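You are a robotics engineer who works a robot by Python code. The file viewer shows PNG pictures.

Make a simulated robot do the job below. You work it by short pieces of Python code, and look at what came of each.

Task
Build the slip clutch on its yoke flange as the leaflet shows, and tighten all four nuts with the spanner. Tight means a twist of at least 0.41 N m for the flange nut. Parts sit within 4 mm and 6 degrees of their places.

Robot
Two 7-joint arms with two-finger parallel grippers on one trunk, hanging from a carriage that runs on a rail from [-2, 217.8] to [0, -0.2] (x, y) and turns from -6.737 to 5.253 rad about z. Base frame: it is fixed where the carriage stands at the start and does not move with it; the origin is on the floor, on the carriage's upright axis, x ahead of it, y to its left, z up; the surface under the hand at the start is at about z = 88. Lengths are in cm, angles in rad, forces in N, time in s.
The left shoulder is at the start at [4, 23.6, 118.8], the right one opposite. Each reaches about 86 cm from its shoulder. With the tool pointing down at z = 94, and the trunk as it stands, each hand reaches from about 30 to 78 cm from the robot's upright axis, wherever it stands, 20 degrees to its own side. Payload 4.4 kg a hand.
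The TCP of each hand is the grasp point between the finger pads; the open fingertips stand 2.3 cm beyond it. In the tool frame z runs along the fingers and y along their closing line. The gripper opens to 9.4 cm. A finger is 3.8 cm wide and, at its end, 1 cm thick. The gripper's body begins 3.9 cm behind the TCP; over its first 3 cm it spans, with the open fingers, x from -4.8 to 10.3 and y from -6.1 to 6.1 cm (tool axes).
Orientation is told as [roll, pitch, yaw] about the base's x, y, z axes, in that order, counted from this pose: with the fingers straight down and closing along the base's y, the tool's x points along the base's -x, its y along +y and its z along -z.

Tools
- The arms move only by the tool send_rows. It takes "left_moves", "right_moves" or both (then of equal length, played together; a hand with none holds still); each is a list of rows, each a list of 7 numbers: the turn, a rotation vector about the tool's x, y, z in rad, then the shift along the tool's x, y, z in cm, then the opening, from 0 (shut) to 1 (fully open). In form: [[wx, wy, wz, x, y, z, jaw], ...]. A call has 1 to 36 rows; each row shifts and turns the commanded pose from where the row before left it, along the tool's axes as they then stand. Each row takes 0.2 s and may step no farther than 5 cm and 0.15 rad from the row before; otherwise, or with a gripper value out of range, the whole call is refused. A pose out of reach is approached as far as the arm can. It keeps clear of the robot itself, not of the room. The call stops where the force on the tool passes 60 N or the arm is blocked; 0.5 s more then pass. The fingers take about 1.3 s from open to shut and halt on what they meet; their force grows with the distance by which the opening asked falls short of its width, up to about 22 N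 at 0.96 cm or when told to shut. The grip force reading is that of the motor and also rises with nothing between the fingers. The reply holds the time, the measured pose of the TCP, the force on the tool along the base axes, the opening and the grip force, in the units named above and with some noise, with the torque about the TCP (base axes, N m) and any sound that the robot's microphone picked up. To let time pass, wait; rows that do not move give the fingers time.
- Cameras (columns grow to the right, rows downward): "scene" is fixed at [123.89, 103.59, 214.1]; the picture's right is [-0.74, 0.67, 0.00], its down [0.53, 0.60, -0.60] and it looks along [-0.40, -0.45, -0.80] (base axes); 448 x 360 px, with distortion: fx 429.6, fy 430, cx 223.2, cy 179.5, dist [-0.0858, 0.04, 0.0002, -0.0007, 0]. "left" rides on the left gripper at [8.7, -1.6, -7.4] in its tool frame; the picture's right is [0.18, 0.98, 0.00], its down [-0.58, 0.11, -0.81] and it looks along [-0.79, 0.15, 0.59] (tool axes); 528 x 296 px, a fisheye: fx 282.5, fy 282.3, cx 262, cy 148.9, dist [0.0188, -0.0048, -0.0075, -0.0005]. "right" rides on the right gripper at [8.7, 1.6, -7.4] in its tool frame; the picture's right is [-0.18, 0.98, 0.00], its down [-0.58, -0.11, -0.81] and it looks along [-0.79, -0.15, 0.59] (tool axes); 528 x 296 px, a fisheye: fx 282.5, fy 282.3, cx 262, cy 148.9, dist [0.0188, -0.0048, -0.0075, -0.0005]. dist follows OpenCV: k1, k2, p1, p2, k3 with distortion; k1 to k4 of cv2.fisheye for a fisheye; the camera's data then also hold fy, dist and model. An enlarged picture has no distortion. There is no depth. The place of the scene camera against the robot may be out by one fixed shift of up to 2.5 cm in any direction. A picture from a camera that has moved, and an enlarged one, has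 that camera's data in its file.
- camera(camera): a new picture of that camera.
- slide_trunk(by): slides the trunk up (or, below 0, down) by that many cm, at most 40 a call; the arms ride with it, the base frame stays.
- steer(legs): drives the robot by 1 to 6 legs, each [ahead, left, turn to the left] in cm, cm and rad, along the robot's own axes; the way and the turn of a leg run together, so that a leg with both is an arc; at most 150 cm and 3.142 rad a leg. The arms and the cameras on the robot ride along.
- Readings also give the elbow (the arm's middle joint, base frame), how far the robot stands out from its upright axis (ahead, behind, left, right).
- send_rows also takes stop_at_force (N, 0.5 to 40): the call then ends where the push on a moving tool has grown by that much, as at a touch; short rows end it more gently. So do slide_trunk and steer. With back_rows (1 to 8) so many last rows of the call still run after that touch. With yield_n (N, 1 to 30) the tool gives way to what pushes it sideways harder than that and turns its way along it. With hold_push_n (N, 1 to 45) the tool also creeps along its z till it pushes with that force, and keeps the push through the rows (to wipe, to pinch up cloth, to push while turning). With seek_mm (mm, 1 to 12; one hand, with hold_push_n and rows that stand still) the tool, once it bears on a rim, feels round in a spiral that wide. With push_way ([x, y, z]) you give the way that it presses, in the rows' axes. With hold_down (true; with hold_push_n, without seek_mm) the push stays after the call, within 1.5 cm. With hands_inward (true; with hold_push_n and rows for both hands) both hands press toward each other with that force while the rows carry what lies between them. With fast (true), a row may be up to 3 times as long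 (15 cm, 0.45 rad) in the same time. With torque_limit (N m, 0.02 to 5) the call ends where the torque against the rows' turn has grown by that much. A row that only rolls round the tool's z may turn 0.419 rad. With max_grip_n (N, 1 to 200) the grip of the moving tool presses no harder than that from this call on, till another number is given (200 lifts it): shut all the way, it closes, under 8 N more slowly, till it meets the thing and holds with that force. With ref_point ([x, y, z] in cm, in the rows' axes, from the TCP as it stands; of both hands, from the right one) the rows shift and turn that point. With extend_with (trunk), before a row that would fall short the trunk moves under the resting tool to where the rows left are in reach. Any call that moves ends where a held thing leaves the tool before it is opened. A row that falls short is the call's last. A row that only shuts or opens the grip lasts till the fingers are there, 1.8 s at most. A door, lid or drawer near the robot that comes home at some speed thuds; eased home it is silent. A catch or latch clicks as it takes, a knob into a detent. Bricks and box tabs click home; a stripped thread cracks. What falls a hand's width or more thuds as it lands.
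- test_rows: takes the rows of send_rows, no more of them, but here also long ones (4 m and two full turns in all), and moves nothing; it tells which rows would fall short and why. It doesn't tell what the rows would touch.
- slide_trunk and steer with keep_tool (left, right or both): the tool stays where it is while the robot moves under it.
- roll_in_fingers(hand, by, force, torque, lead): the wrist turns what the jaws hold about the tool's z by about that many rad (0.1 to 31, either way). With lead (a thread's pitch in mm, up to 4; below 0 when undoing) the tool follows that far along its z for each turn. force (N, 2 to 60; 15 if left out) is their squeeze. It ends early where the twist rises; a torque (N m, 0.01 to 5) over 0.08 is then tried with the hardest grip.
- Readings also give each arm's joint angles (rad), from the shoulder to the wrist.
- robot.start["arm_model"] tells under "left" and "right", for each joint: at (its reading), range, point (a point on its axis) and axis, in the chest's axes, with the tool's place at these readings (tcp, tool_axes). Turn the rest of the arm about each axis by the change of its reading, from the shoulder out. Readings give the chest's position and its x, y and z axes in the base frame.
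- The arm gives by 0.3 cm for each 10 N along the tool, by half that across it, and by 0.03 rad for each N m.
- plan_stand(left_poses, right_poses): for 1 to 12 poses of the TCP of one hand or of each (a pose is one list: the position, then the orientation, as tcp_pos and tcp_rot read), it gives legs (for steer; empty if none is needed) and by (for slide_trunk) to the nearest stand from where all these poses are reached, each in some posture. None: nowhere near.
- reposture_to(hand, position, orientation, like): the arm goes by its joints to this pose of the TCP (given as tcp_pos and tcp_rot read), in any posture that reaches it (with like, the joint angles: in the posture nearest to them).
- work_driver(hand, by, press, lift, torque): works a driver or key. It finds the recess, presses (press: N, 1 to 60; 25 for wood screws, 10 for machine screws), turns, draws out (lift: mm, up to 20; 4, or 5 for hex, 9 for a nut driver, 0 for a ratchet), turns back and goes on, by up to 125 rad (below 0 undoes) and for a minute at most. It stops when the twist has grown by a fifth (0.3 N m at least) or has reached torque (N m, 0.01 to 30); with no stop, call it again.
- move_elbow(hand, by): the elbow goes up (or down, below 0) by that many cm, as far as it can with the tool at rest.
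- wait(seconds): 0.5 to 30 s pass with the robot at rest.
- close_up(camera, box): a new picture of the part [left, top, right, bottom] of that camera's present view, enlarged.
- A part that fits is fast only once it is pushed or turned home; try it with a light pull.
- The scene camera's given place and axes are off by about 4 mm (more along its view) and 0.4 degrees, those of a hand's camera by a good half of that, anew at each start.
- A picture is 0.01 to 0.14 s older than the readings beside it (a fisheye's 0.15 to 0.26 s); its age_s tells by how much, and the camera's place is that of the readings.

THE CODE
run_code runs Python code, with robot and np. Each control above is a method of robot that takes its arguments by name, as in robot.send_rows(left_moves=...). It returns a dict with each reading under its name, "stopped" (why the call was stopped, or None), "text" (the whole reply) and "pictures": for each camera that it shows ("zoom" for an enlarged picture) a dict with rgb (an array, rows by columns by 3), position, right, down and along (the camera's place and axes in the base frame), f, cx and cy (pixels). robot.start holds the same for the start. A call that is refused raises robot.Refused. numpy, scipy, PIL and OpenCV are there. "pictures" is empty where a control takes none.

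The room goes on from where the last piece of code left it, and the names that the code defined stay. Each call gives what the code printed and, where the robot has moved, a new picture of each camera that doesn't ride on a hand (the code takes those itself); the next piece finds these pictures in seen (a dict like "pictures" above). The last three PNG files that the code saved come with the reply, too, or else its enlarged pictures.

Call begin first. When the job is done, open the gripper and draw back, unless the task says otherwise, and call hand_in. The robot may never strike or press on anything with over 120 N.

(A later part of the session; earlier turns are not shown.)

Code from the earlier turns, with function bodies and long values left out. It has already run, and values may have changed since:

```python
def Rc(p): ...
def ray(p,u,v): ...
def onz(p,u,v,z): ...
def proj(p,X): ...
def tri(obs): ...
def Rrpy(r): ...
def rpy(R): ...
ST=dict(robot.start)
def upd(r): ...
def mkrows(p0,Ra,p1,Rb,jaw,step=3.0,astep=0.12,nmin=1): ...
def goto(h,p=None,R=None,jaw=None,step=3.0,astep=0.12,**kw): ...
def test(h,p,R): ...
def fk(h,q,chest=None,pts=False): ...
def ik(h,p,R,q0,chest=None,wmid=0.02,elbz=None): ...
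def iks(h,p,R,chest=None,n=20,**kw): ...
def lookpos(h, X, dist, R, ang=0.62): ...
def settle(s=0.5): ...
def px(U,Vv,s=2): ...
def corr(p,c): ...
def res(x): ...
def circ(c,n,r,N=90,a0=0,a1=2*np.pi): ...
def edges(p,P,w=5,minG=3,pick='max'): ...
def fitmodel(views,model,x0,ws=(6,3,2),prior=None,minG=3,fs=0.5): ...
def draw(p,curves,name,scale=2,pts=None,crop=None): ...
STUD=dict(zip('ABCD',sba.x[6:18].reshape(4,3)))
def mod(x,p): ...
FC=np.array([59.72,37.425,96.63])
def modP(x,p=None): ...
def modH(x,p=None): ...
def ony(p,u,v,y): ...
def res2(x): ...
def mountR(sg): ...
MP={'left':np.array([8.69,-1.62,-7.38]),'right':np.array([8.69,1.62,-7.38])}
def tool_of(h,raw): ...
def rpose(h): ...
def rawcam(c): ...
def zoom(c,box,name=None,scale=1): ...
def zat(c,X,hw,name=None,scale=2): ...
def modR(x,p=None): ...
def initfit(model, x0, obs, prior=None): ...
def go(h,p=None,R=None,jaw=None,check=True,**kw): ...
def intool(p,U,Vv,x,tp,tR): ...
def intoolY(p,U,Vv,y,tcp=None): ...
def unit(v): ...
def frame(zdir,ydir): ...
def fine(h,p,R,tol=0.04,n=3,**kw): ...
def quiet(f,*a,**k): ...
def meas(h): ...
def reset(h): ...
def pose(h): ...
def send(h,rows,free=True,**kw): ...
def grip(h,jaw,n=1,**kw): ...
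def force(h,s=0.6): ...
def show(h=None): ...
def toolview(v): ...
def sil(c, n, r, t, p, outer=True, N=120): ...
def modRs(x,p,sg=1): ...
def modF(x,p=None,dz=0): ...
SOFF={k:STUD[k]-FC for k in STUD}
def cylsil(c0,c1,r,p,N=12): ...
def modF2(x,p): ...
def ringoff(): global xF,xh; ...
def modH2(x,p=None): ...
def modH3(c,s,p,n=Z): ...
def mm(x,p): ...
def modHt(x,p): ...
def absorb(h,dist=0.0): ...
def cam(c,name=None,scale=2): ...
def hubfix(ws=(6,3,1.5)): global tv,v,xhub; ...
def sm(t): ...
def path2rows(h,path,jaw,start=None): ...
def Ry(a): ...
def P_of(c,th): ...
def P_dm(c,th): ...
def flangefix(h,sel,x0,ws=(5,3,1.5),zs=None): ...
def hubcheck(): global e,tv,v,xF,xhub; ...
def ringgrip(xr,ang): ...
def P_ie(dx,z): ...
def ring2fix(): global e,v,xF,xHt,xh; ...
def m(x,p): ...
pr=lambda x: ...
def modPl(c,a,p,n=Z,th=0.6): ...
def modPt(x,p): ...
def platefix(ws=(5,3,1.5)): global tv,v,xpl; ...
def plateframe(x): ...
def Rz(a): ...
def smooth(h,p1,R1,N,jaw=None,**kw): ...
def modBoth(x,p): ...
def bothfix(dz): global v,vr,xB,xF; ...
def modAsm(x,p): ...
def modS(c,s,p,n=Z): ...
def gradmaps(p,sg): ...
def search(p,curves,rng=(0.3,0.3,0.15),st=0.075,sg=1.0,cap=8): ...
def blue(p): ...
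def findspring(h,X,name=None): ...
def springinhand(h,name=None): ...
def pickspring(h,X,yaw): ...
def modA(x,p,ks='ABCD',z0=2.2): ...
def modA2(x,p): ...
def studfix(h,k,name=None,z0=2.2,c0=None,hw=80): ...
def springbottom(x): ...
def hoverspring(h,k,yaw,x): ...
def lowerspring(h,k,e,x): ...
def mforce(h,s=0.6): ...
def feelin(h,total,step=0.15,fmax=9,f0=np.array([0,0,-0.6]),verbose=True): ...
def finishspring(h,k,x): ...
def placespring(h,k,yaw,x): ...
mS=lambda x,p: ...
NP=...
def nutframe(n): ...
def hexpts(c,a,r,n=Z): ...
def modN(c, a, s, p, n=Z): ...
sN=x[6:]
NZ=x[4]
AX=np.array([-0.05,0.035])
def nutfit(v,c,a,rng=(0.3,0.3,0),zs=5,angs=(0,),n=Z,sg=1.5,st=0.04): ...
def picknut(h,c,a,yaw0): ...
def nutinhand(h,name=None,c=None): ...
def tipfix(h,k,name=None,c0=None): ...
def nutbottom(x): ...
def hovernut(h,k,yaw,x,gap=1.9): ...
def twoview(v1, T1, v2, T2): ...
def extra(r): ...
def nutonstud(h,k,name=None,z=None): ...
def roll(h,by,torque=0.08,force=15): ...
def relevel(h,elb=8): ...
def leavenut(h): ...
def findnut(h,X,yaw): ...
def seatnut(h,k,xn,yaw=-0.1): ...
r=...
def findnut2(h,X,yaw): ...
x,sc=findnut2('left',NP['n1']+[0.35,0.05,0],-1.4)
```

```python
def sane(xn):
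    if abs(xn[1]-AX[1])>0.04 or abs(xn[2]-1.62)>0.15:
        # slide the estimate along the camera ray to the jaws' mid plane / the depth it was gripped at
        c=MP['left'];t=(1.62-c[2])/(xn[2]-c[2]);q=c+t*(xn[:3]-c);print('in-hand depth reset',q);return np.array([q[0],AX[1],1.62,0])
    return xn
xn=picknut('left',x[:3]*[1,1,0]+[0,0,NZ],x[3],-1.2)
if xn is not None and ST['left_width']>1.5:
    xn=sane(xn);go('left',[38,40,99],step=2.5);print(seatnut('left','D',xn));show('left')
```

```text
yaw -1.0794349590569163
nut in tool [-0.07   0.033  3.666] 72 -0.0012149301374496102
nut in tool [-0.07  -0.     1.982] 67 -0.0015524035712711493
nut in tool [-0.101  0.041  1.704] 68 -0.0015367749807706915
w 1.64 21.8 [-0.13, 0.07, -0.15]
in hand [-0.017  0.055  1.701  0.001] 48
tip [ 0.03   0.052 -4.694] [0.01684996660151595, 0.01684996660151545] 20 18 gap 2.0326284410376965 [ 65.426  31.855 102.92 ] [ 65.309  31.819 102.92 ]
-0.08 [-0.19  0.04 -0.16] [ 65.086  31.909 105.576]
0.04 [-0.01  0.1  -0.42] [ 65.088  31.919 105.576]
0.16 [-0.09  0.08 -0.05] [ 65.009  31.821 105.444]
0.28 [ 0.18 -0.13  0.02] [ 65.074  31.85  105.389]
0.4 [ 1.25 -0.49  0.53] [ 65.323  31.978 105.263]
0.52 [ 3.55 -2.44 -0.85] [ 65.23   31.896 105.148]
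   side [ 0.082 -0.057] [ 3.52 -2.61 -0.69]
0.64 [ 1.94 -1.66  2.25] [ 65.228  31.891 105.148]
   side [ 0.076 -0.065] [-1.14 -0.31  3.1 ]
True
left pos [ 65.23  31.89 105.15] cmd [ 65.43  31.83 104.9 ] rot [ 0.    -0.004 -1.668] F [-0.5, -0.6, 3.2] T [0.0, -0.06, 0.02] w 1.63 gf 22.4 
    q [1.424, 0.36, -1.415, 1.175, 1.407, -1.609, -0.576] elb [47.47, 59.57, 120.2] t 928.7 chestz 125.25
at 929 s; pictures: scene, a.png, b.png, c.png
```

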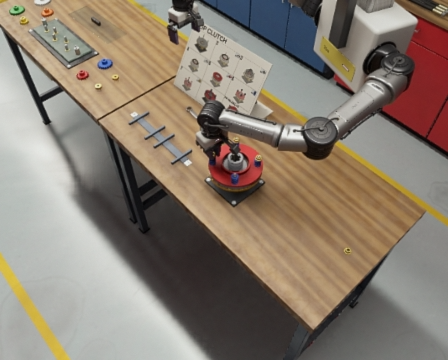

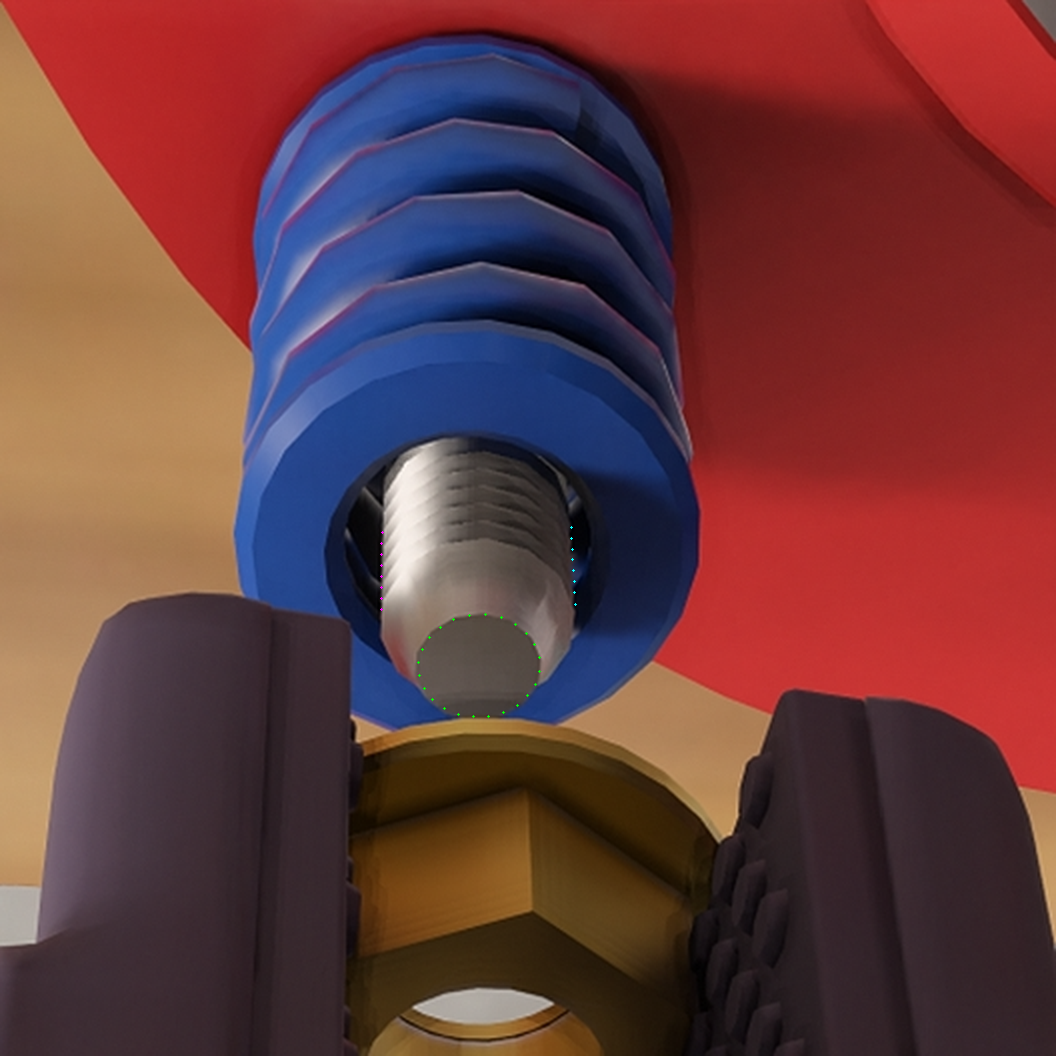

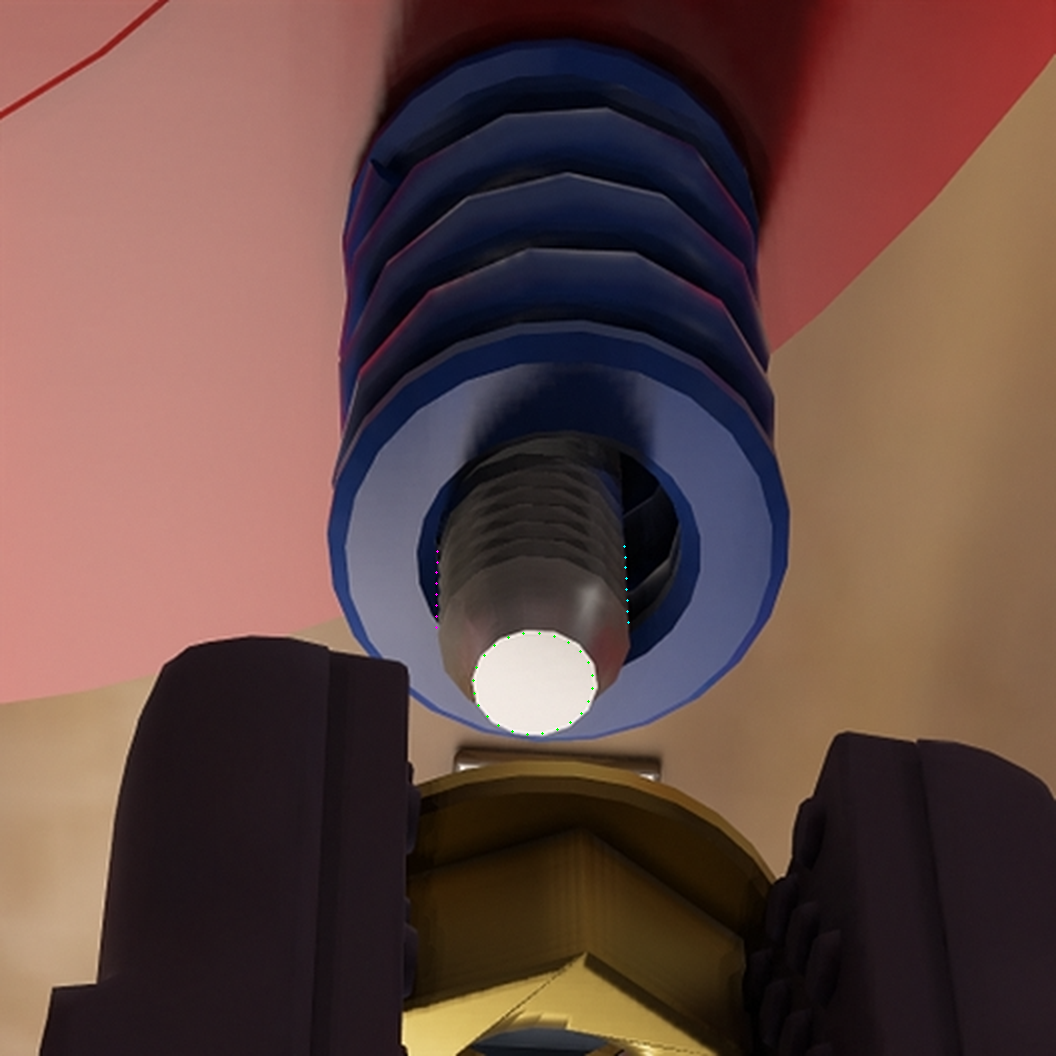

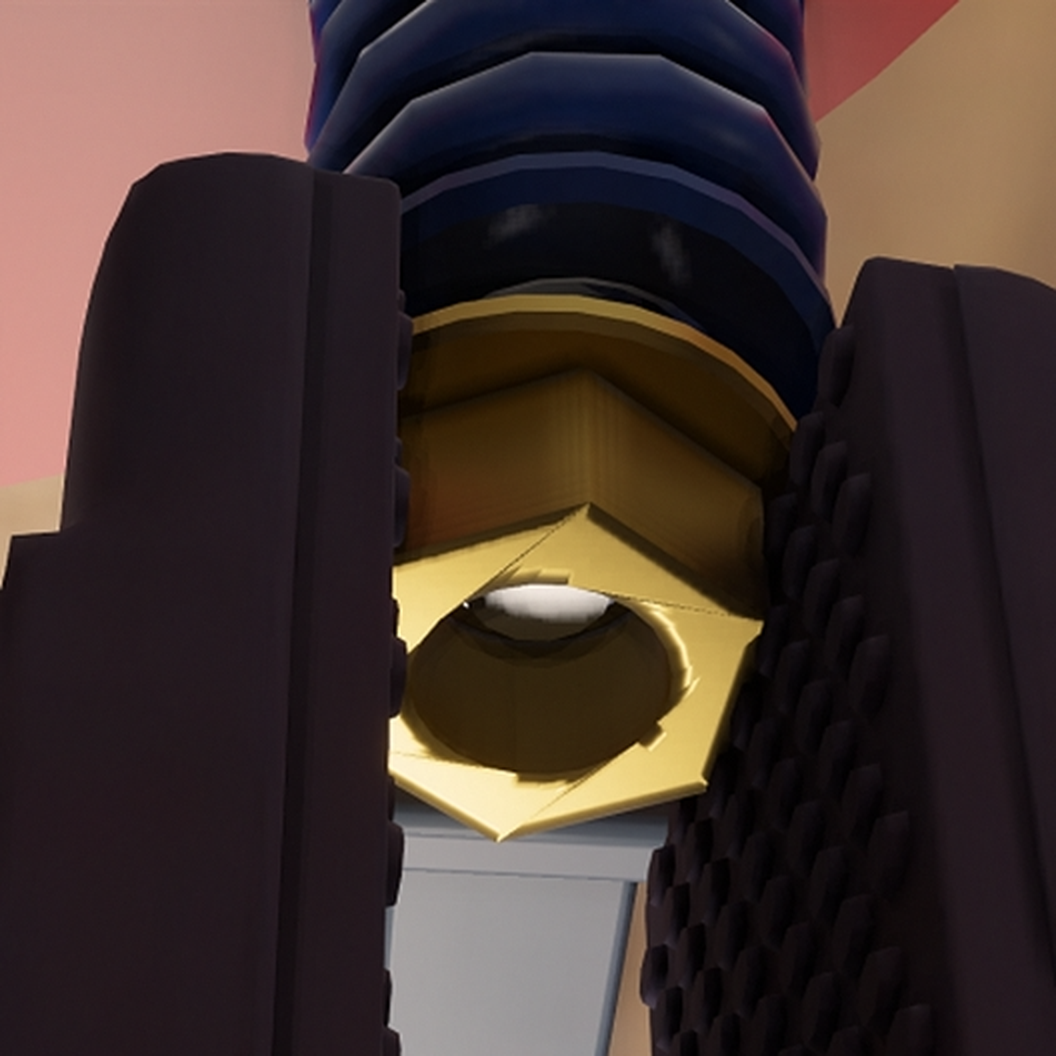

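```python
r=roll('left',6.283);zat('left',FC+SOFF['D'],45,'a.png');
```

```text
['time_s: 954.4', 'fingers rolled: 6.283', 'strokes: 4']
left pos [ 65.26  32.02 104.94] cmd [ 65.26  32.02 104.94] rot [-0.001 -0.008 -1.672] F [0.3, 0.2, -0.2] T [-0.01, -0.01, 0.0] w 2.66 gf 0.0 
    q [1.237, 0.298, -1.04, 1.175, 1.103, -1.812, -0.649] elb [46.25, 57.79, 114.29] t 954.9 chestz 125.09
at 955 s; pictures: scene, a.png
```

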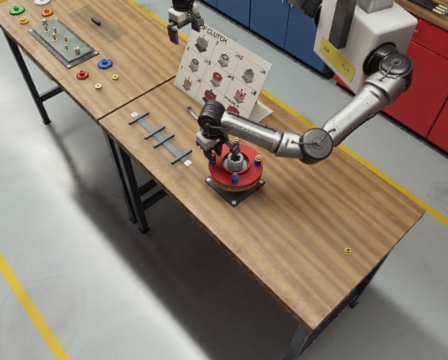

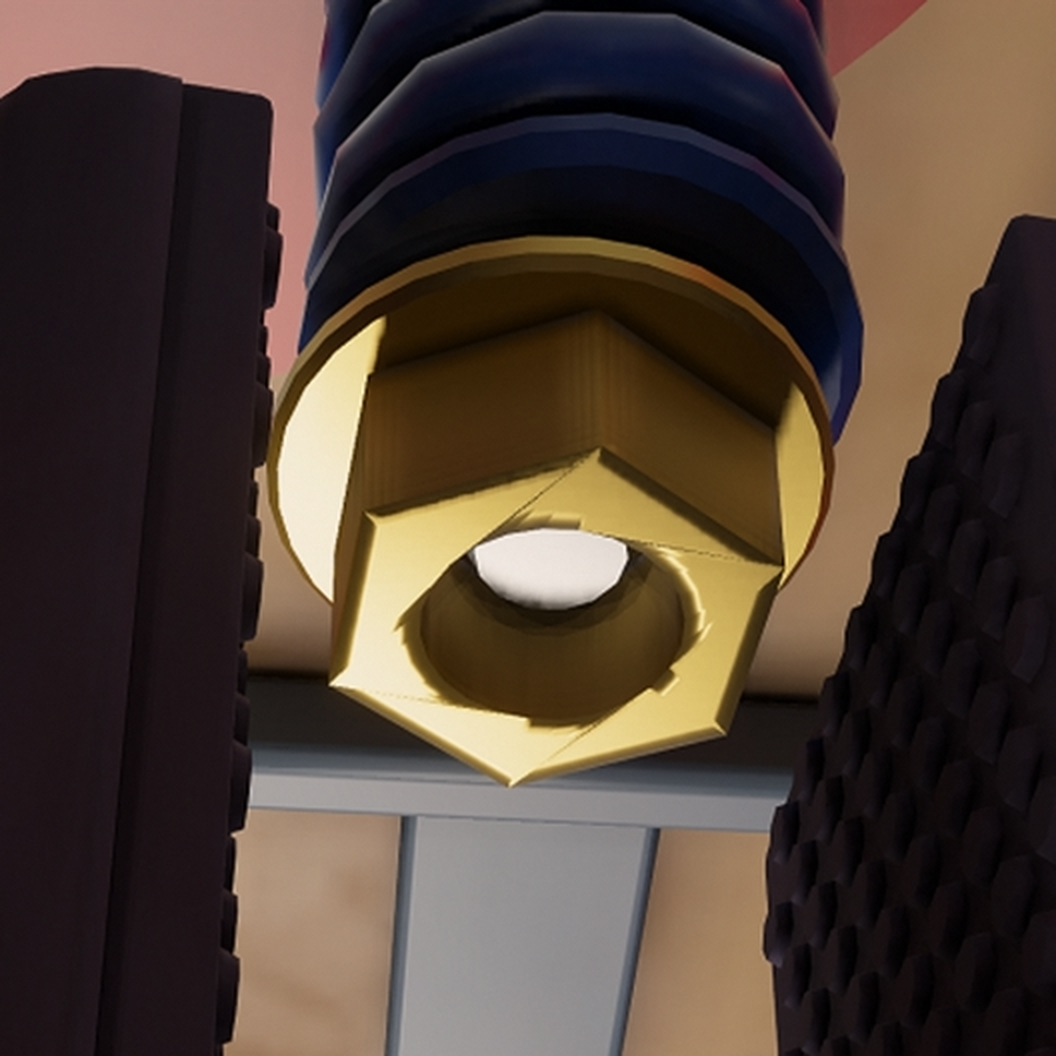

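```python
relevel('left');r=roll('left',12.566)
if not r['stopped']: relevel('left');r=roll('left',15.7)
zat('left',FC+SOFF['D'],45,'a.png')
if r['stopped']:
    leavenut('left');upd(robot.move_elbow(hand='left',by=6));x,sc=findnut('left',NP['n4']+[0.25,0.05,0],-1.2);show('left')
```

```text
left pos [ 65.28  31.91 104.96] cmd [ 65.26  32.   104.97] rot [ 0.005 -0.001 -1.672] F [-0.5, -0.7, 0.5] T [0.01, 0.03, 0.01] w 2.66 gf 0.0 
    q [1.508, 0.367, -1.571, 1.178, 1.522, -1.525, -0.569] elb [47.8, 59.45, 122.32] t 957.4 chestz 124.99 
['time_s: 1003.0', 'fingers rolled: 12.566', 'strokes: 6']
left pos [ 65.25  31.89 104.71] cmd [ 65.25  31.89 104.71] rot [-0.    -0.003 -1.685] F [0.6, -0.2, -0.7] T [0.0, -0.03, 0.0] w 2.66 gf 0.1 
    q [1.189, 0.267, -0.937, 1.175, 1.007, -1.868, -0.695] elb [45.92, 56.98, 113.26] t 1003.5 chestz 124.98 
left pos [ 65.25  31.89 104.7 ] cmd [ 65.22  31.88 104.68] rot [-0.    -0.003 -1.684] F [0.0, 0.3, 0.5] T [0.01, 0.01, 0.01] w 2.66 gf 0.0 
    q [1.431, 0.361, -1.442, 1.173, 1.422, -1.59, -0.593] elb [47.33, 59.34, 120.7] t 1005.7 chestz 125.35 
['time_s: 1048.8', 'fingers rolled: 10.018', 'strokes: 6', 'stopped: the twist at the wrist rose to the torque asked for']
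left pos [ 65.27  31.9  104.47] cmd [ 65.27  31.9  104.47] rot [ 0.    -0.002 -1.389] F [-0.6, 0.4, 0.5] T [0.05, 0.0, 0.02] w 2.66 gf 0.1 
    q [1.18, 0.265, -0.941, 1.171, 1.0, -1.859, -0.4] elb [45.56, 57.27, 113.13] t 1049.4 chestz 125.35 
  (pose off by [0.503 0.095 0.017] [0.469 0.085 0.028] )
nut [51.379 82.887 89.034  0.455] 61
left pos [51.17 83.68 94.58] cmd [51.21 83.74 94.53] rot [ 0.007  0.001 -1.205] F [0.6, -0.1, -0.6] T [0.01, 0.06, 0.0] w 3.16 gf 0.2 
    q [1.197, 1.588, -1.604, 1.775, 1.485, -1.168, -0.707] elb [23.35, 95.27, 123.87] t 1058.9 chestz 124.58
at 1059 s; pictures: scene, a.png, c.png
```

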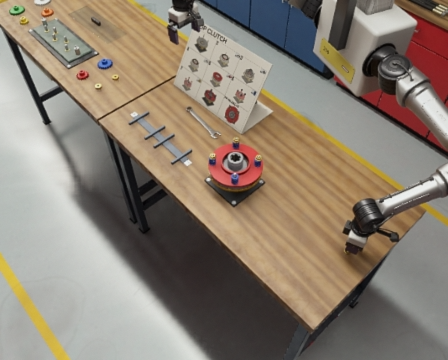

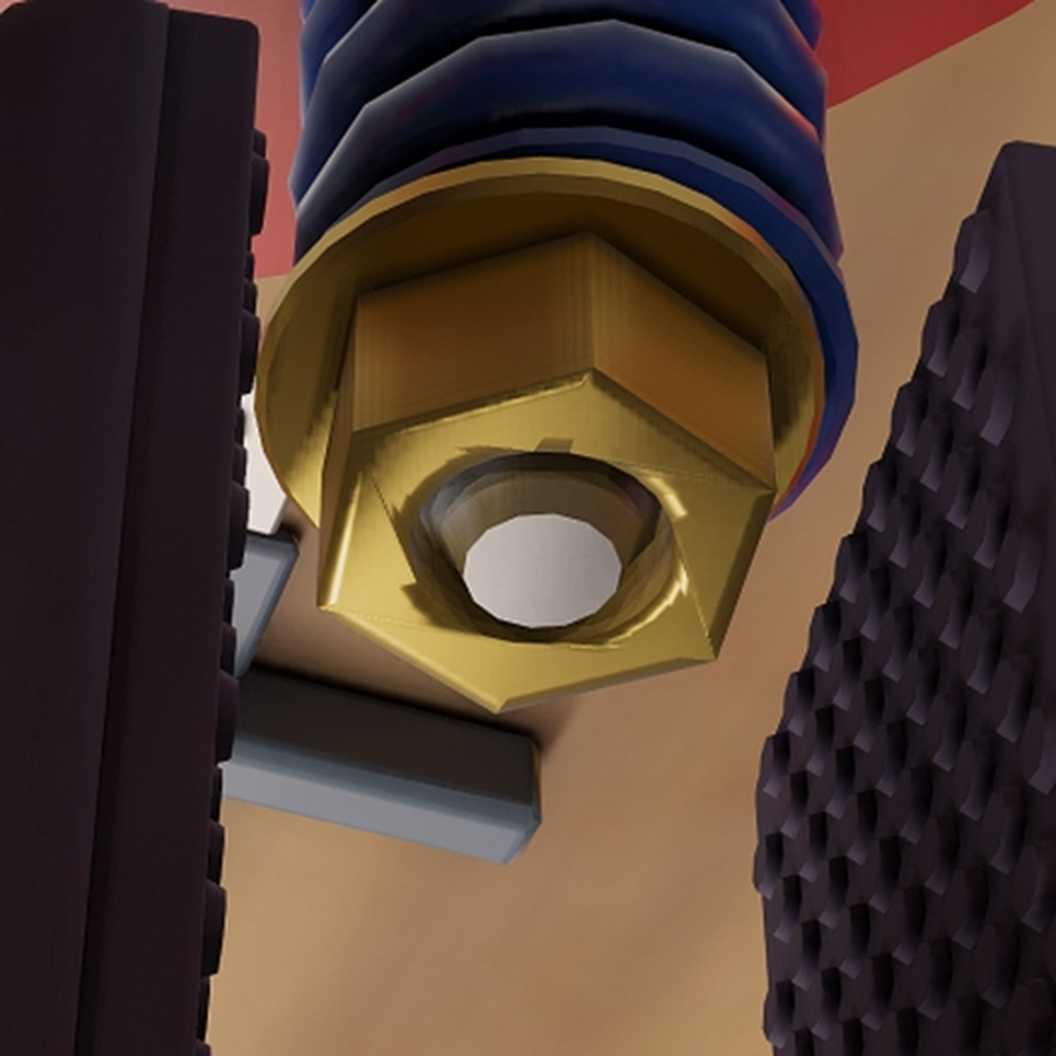

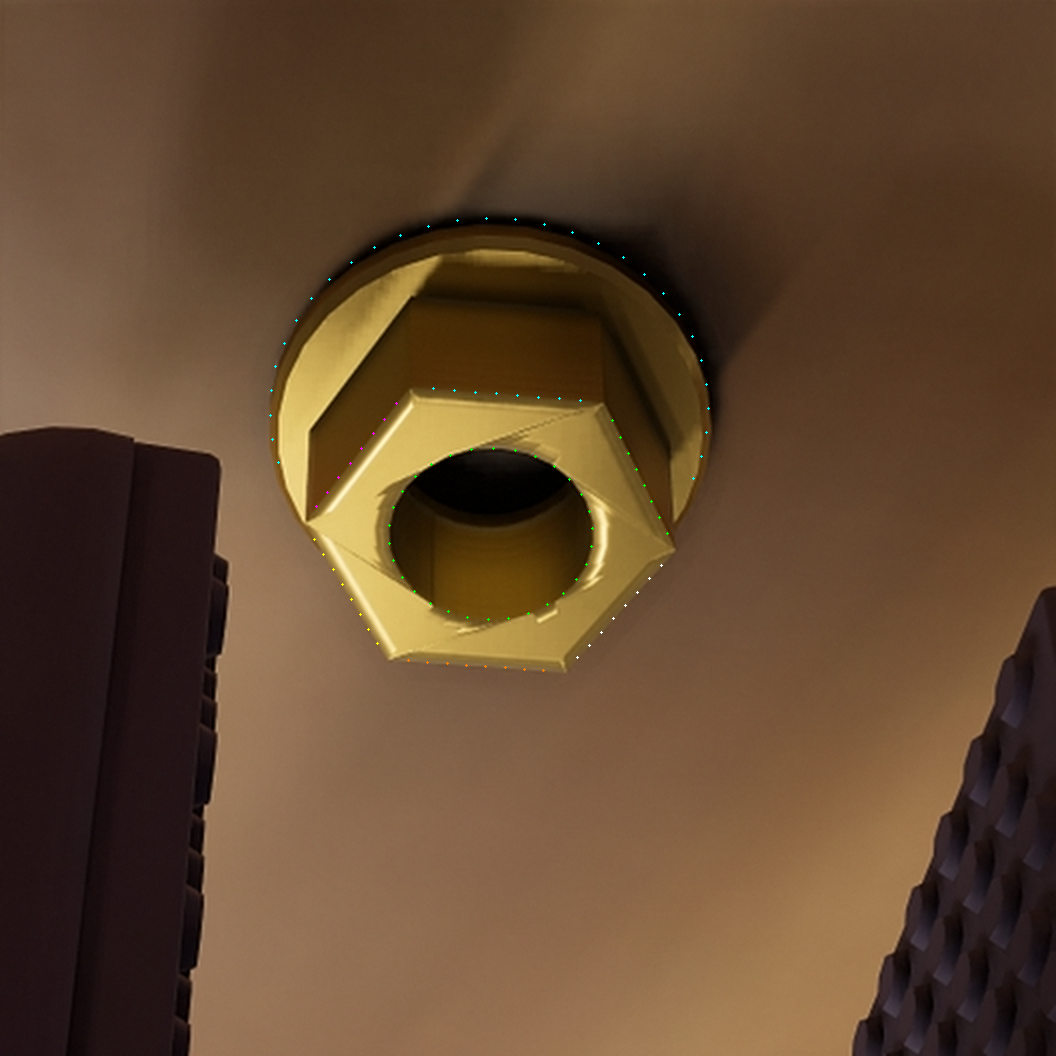

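```python
xn=picknut('left',x[:3]*[1,1,0]+[0,0,NZ],x[3],-1.4)
if xn is not None and ST['left_width']>1.5:
    xn=sane(xn);go('left',[55,72,102],step=2.5);print(seatnut('left','C',xn));show('left')
```

```text
yaw -1.6396534452261817
nut in tool [-0.066  0.176  3.691] 46 0.005207061707937388
poor fit
at 1061 s; pictures: scene, a.png
```

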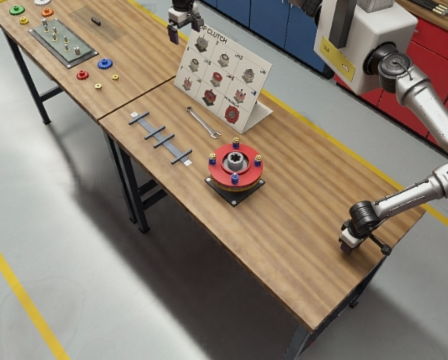

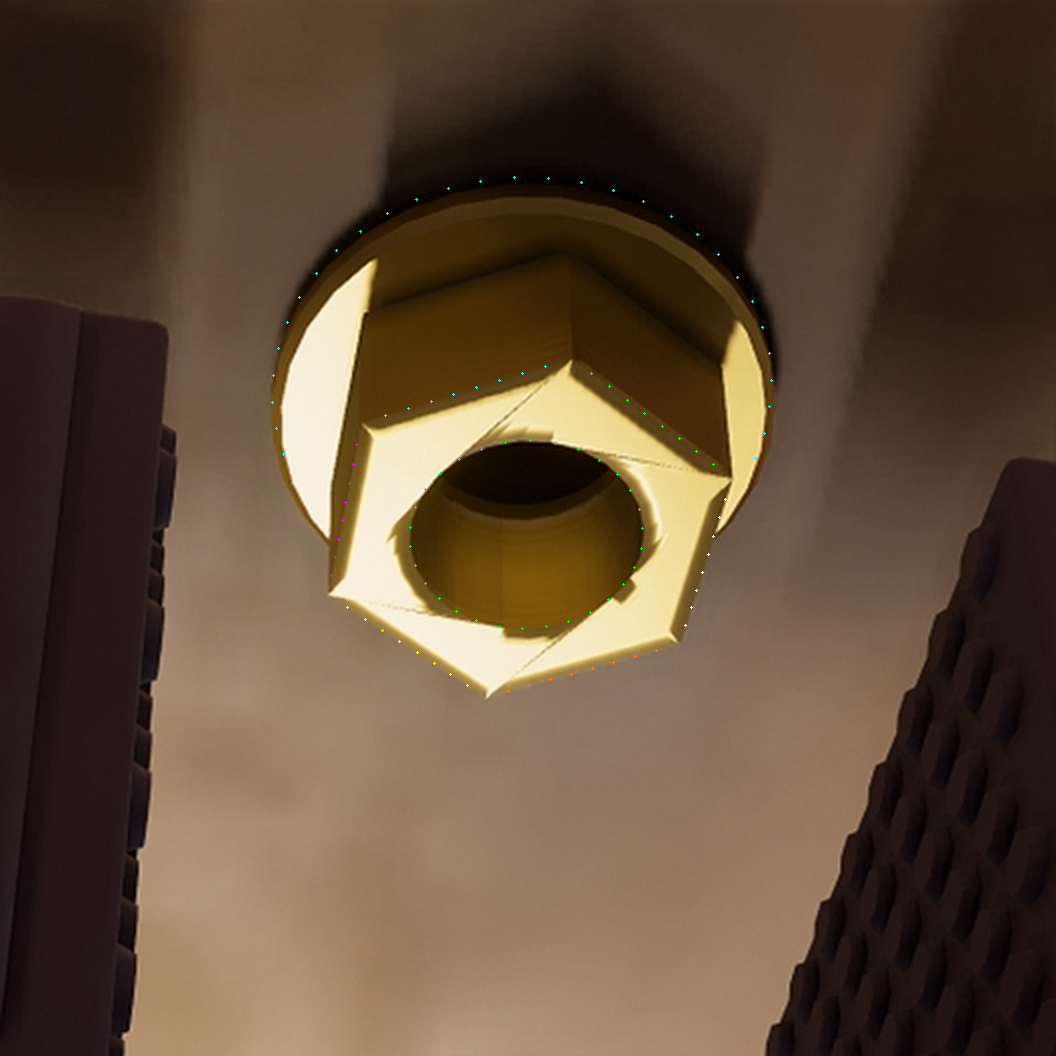

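```python
xn=picknut('left',x[:3]*[1,1,0]+[0,0,NZ],x[3],-0.6)
if xn is not None and ST['left_width']>1.5:
    xn=sane(xn);go('left',[55,72,102],step=2.5);print(seatnut('left','C',xn));show('left')
```

```text
yaw -0.5924558940295842
nut in tool [-0.028  0.023  3.58 ] 71 0.000714495188101627
nut in tool [-0.008  0.171  2.033] 67 0.003147875724677174
nut in tool [-0.113  0.     1.594] 65 -0.00195131104919688
w 1.62 21.9 [-0.4, 0.0, 0.23]
in hand [-0.091  0.045  1.58   0.005] 59
  (pose off by [0.434 0.037 0.098] [0.484 0.014 0.024] )
tip [ 0.359 -0.007 -4.751] [0.03362026693606274, 0.03362026693606334] 16 17 gap 2.211458150741823 [ 65.213  42.973 102.92 ] [ 65.252  42.898 102.92 ]
-0.08 [-0.01 -0.06 -0.14] [ 65.27   43.136 105.459]
0.04 [-0.23 -0.31 -0.28] [ 65.12   43.015 105.318]
0.16 [-0.31 -0.33  0.06] [ 65.278  43.101 105.179]
0.28 [0.54 0.32 0.01] [ 65.157  42.957 105.06 ]
0.4 [-1.2   0.24  4.42] [ 65.161  42.964 105.063]
True
left pos [ 65.16  42.96 105.06] cmd [ 65.35  42.95 104.84] rot [ 0.002 -0.002 -1.668] F [-1.7, 0.5, 4.3] T [0.03, -0.04, 0.0] w 1.62 gf 21.7 
    q [1.452, 0.641, -1.489, 1.405, 1.477, -1.564, -0.614] elb [46.23, 69.76, 121.5] t 1085.2 chestz 125.18
at 1085 s; pictures: scene, a.png, b.png, c.png
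```

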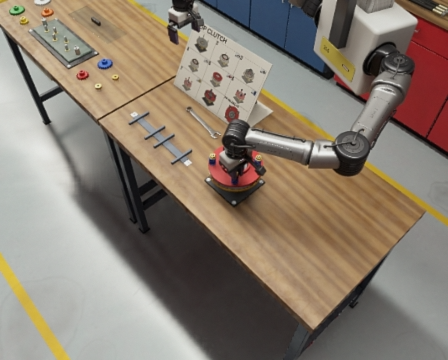

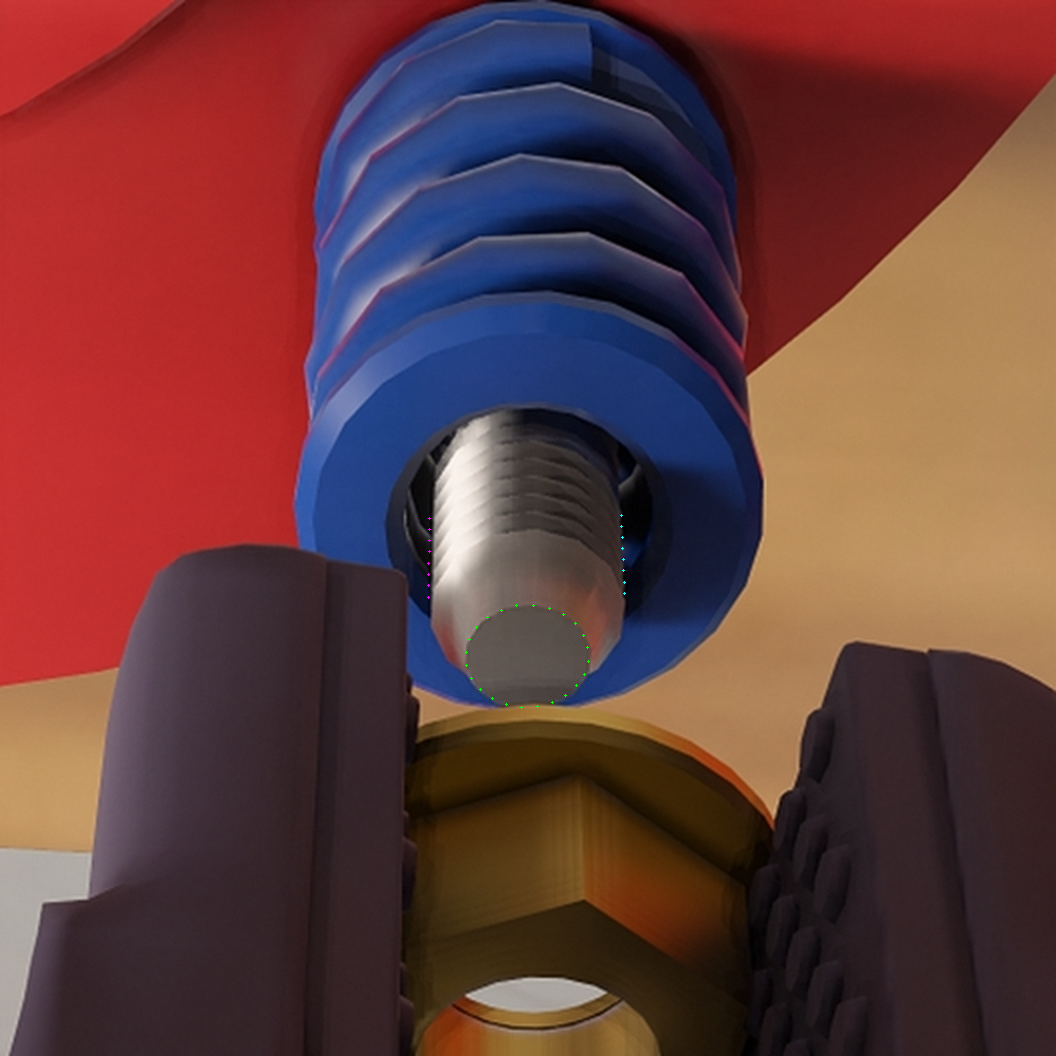

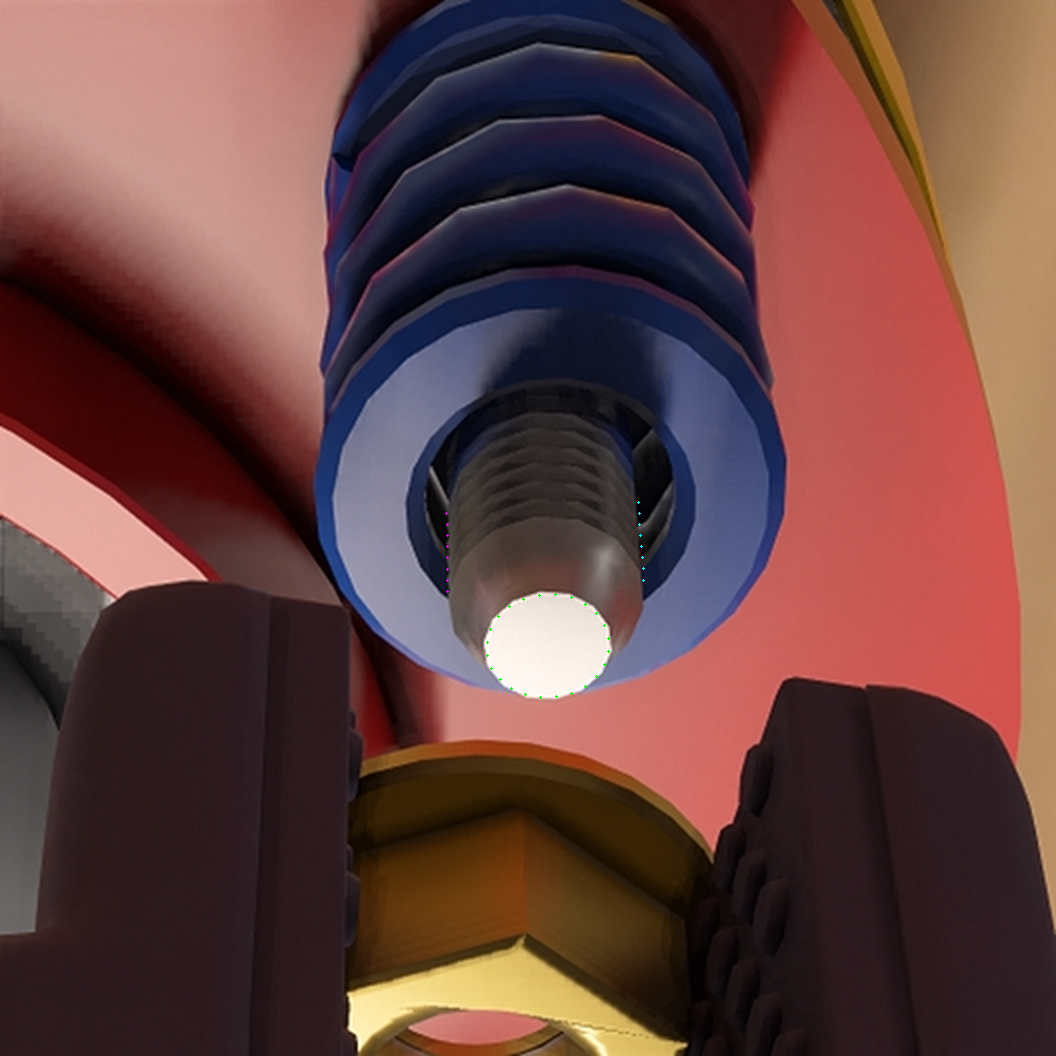

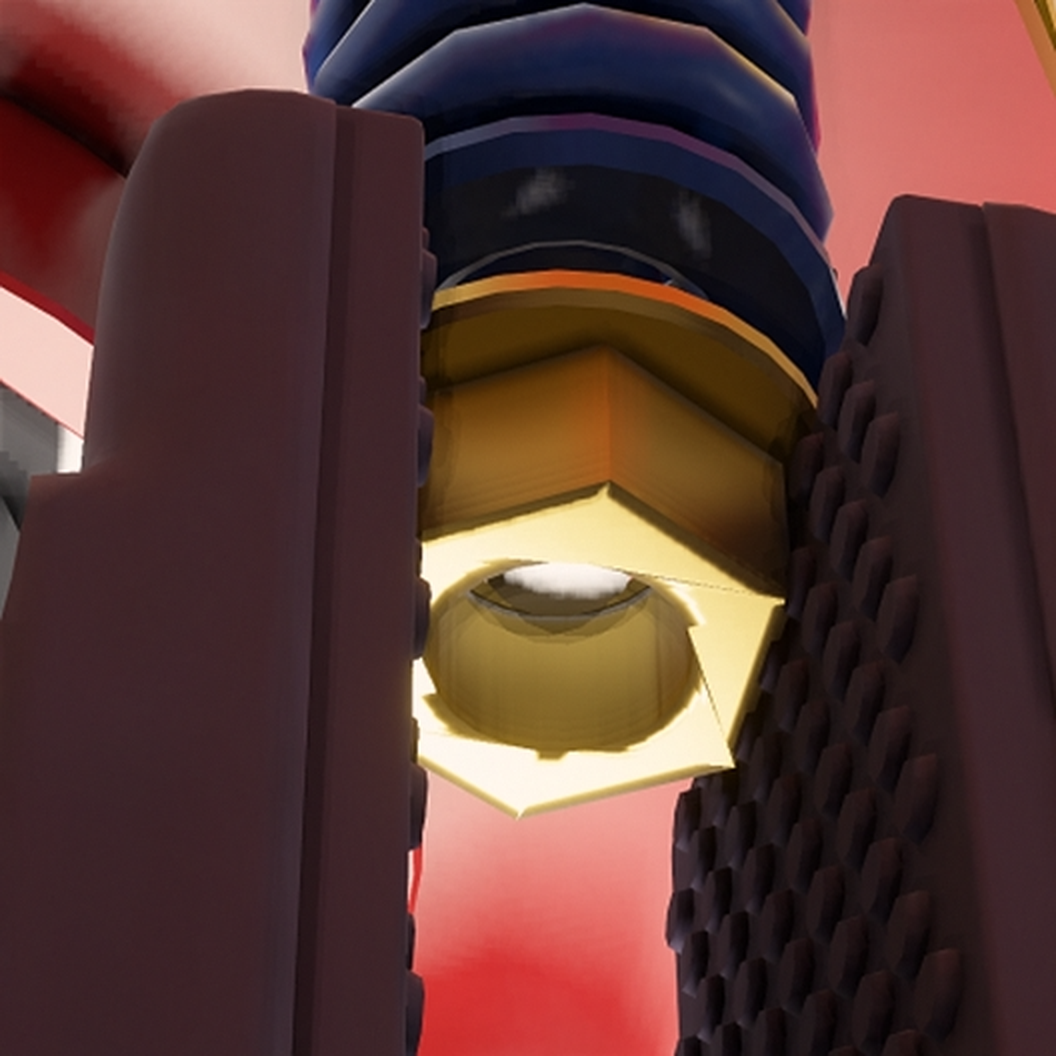

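```python
r=roll('left',6.283);zat('left',FC+SOFF['C'],45,'a.png');
```

```text
['time_s: 1110.7', 'fingers rolled: 6.283', 'strokes: 4']
left pos [ 65.1   42.91 104.88] cmd [ 65.1   42.91 104.88] rot [ 0.008 -0.009 -1.667] F [0.9, 0.1, 0.4] T [0.0, -0.02, -0.02] w 2.66 gf 0.0 
    q [1.215, 0.588, -1.091, 1.412, 1.227, -1.772, -0.661] elb [45.55, 68.71, 115.31] t 1111.2 chestz 125.29
at 1111 s; pictures: scene, a.png
```

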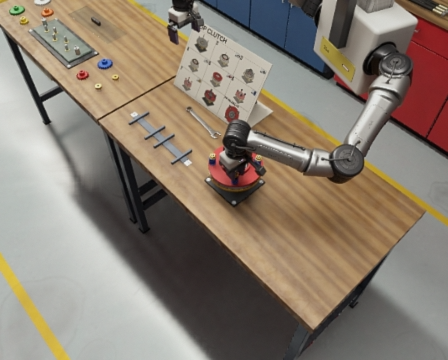

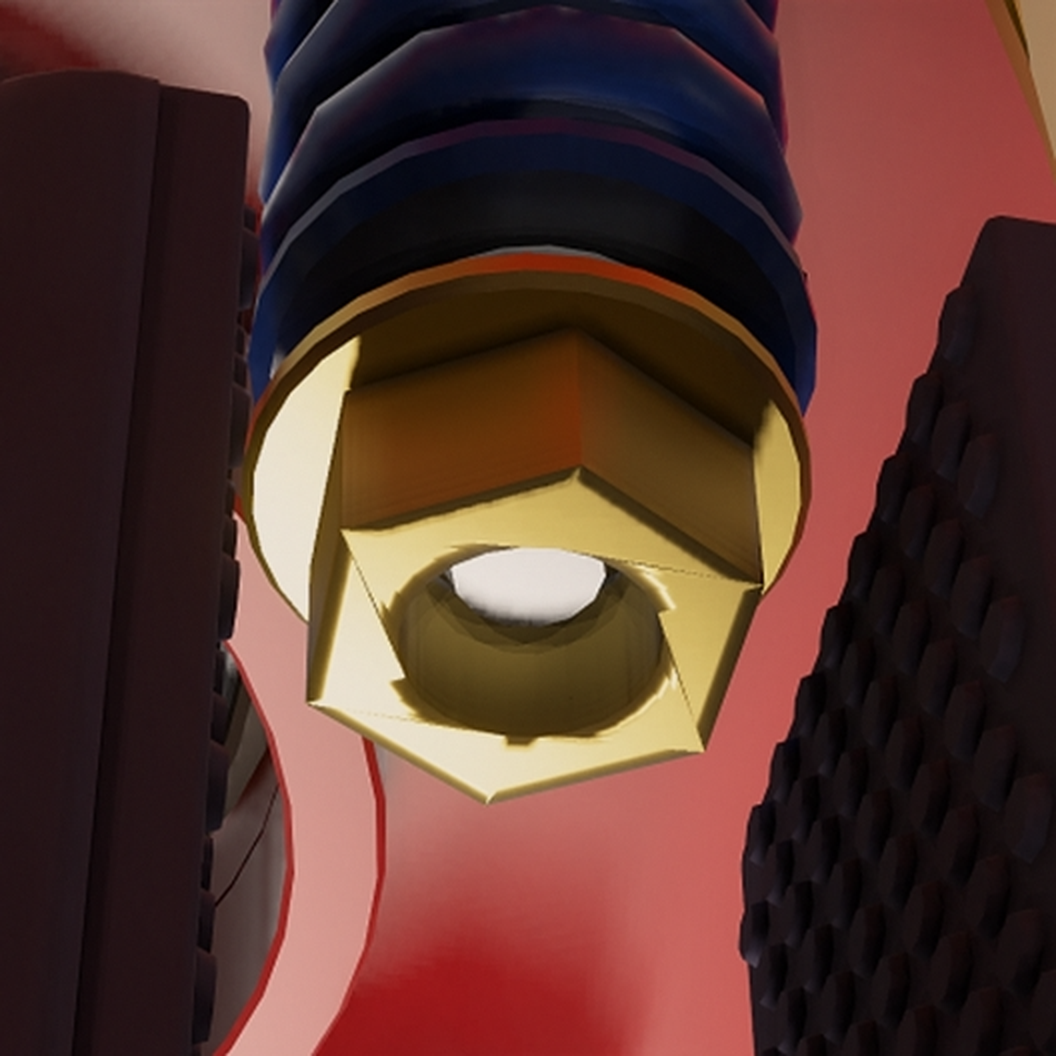

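```python
import inspect
show('left')
print(ST.keys())
```

```text
left pos [ 65.1   42.91 104.88] cmd [ 65.1   42.91 104.88] rot [ 0.008 -0.009 -1.667] F [0.9, 0.1, 0.4] T [0.0, -0.02, -0.02] w 2.66 gf 0.0 
    q [1.215, 0.588, -1.091, 1.412, 1.227, -1.772, -0.661] elb [45.55, 68.71, 115.31] t 1111.2 chestz 125.29 
dict_keys(['stopped', 'text', 'time_s', 'left_tcp_pos', 'left_tcp_rot', 'left_wrist_force', 'left_torque', 'left_width', 'left_gripper_force', 'left_joint angles', 'left_elbow', 'right_tcp_pos', 'right_tcp_rot', 'right_wrist_force', 'right_torque', 'right_width', 'right_gripper_force', 'right_joint angles', 'right_elbow', 'trunk travel left (down, up)', 'robot x, y, heading', 'stands out', 'chest position', 'chest axes', 'pictures', 'arm_model', "right joints allow a turn about the tool's z of", "left joints allow a turn about the tool's z of", 'left_mean force', 'right_mean force', 'right hand out of reach, approached as far as the arm can', 'stopped in row 7 (right hand)', 'stopped in row 9 (left hand)', 'stopped in row 11 (left hand)', 'stopped in row 2 (right hand)', 'stopped in row 5 (left hand)', 'stopped in row 3 (left hand)', 'stopped in row 6 (left hand)', 'fingers rolled', 'strokes'])
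at 1111 s; pictures: none, as the robot has not moved
```

```python
relevel('left');r=roll('left',12.566)
v=zat('left',FC+SOFF['C']+np.array([0,0,6]) if np.shape(FC+SOFF['C'])==(3,) else None,3,'a')
```

```text
left pos [ 65.07  42.87 104.92] cmd [ 65.05  42.93 104.92] rot [ 0.005  0.003 -1.666] F [-0.5, -0.6, -0.2] T [-0.01, 0.0, 0.0] w 2.66 gf 0.1 
    q [1.504, 0.639, -1.583, 1.407, 1.518, -1.51, -0.604] elb [46.34, 69.64, 123.31] t 1113.5 chestz 125.34 
['time_s: 1159.5', 'fingers rolled: 12.566', 'strokes: 6']
left pos [ 65.13  42.89 104.71] cmd [ 65.13  42.89 104.71] rot [ 0.003  0.009 -1.667] F [-0.9, 0.2, 0.8] T [-0.01, 0.01, 0.01] w 2.63 gf 0.0 
    q [1.145, 0.545, -0.965, 1.403, 1.127, -1.857, -0.693] elb [44.95, 67.57, 113.09] t 1160.0 chestz 125.33 
Traceback (most recent call last):
  File "code116", line 2, in <module>
    v=zat('left',FC+SOFF['C']+np.array([0,0,6]) if np.shape(FC+SOFF['C'])==(3,) else None,3,'a')
  File "code25", line 24, in zat
    return zoom(c,[int(round(l)),int(round(t)),int(round(l+2*hw)),int(round(t+2*hw))],name,scale)
  File "code25", line 19, in zoom
    if name: save(p,name,scale)
             ~~~~^^^^^^^^^^^^^^
  File "code1", line 8, in save
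    im.save(name)
    ~~~~~~~^^^^^^
ValueError: unknown file extension:
at 1160 s; pictures: scene, 1591_zoom.png
```

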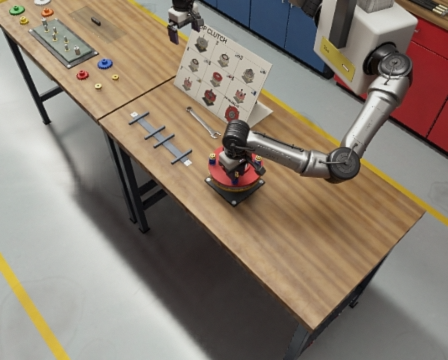

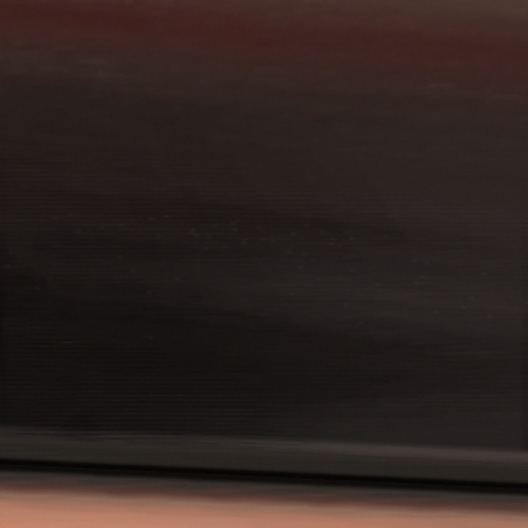

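```python
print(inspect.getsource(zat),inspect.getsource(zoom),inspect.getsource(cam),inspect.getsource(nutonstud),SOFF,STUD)
relevel('left');r=roll('left',15.7)
v=cam('left','a.png')
```

```text
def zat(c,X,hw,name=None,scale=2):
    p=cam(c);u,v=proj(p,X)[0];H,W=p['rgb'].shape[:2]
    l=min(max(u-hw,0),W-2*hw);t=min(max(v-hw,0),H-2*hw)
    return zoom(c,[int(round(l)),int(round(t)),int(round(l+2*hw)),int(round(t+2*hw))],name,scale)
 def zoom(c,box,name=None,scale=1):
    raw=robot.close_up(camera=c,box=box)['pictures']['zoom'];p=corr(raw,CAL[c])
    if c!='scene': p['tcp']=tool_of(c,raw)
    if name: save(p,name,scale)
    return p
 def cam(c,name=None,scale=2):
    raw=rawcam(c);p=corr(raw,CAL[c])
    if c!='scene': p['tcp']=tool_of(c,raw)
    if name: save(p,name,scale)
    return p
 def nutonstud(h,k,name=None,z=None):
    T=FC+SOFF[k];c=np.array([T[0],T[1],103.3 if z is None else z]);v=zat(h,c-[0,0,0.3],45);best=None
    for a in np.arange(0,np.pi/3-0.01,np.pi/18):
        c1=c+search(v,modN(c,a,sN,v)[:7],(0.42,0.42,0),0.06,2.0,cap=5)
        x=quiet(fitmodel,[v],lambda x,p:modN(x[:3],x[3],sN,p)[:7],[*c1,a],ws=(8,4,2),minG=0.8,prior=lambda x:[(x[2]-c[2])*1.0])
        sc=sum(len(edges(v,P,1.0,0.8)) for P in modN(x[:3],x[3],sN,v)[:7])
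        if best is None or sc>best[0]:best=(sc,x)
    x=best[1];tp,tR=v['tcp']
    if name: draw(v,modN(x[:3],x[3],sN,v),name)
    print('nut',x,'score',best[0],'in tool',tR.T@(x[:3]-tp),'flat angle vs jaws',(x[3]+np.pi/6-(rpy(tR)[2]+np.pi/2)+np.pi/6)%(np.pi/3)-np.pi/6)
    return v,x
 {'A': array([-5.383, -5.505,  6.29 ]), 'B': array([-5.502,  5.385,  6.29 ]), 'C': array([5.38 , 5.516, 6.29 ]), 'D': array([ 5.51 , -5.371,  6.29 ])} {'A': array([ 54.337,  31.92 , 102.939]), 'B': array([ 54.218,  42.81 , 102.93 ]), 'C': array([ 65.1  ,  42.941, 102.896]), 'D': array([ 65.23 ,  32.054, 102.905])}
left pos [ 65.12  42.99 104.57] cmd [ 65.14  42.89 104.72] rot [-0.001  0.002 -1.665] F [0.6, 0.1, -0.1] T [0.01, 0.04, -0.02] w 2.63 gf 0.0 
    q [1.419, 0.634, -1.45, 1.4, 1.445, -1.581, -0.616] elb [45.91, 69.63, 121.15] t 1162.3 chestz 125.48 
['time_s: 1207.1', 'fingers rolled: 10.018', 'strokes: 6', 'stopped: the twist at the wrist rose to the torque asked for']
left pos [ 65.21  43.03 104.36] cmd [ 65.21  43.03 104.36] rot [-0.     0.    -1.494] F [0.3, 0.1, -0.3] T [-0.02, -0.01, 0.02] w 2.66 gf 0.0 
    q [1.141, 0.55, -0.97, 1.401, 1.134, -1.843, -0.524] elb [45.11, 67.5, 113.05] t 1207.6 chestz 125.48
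at 1208 s; pictures: scene, a.png
```

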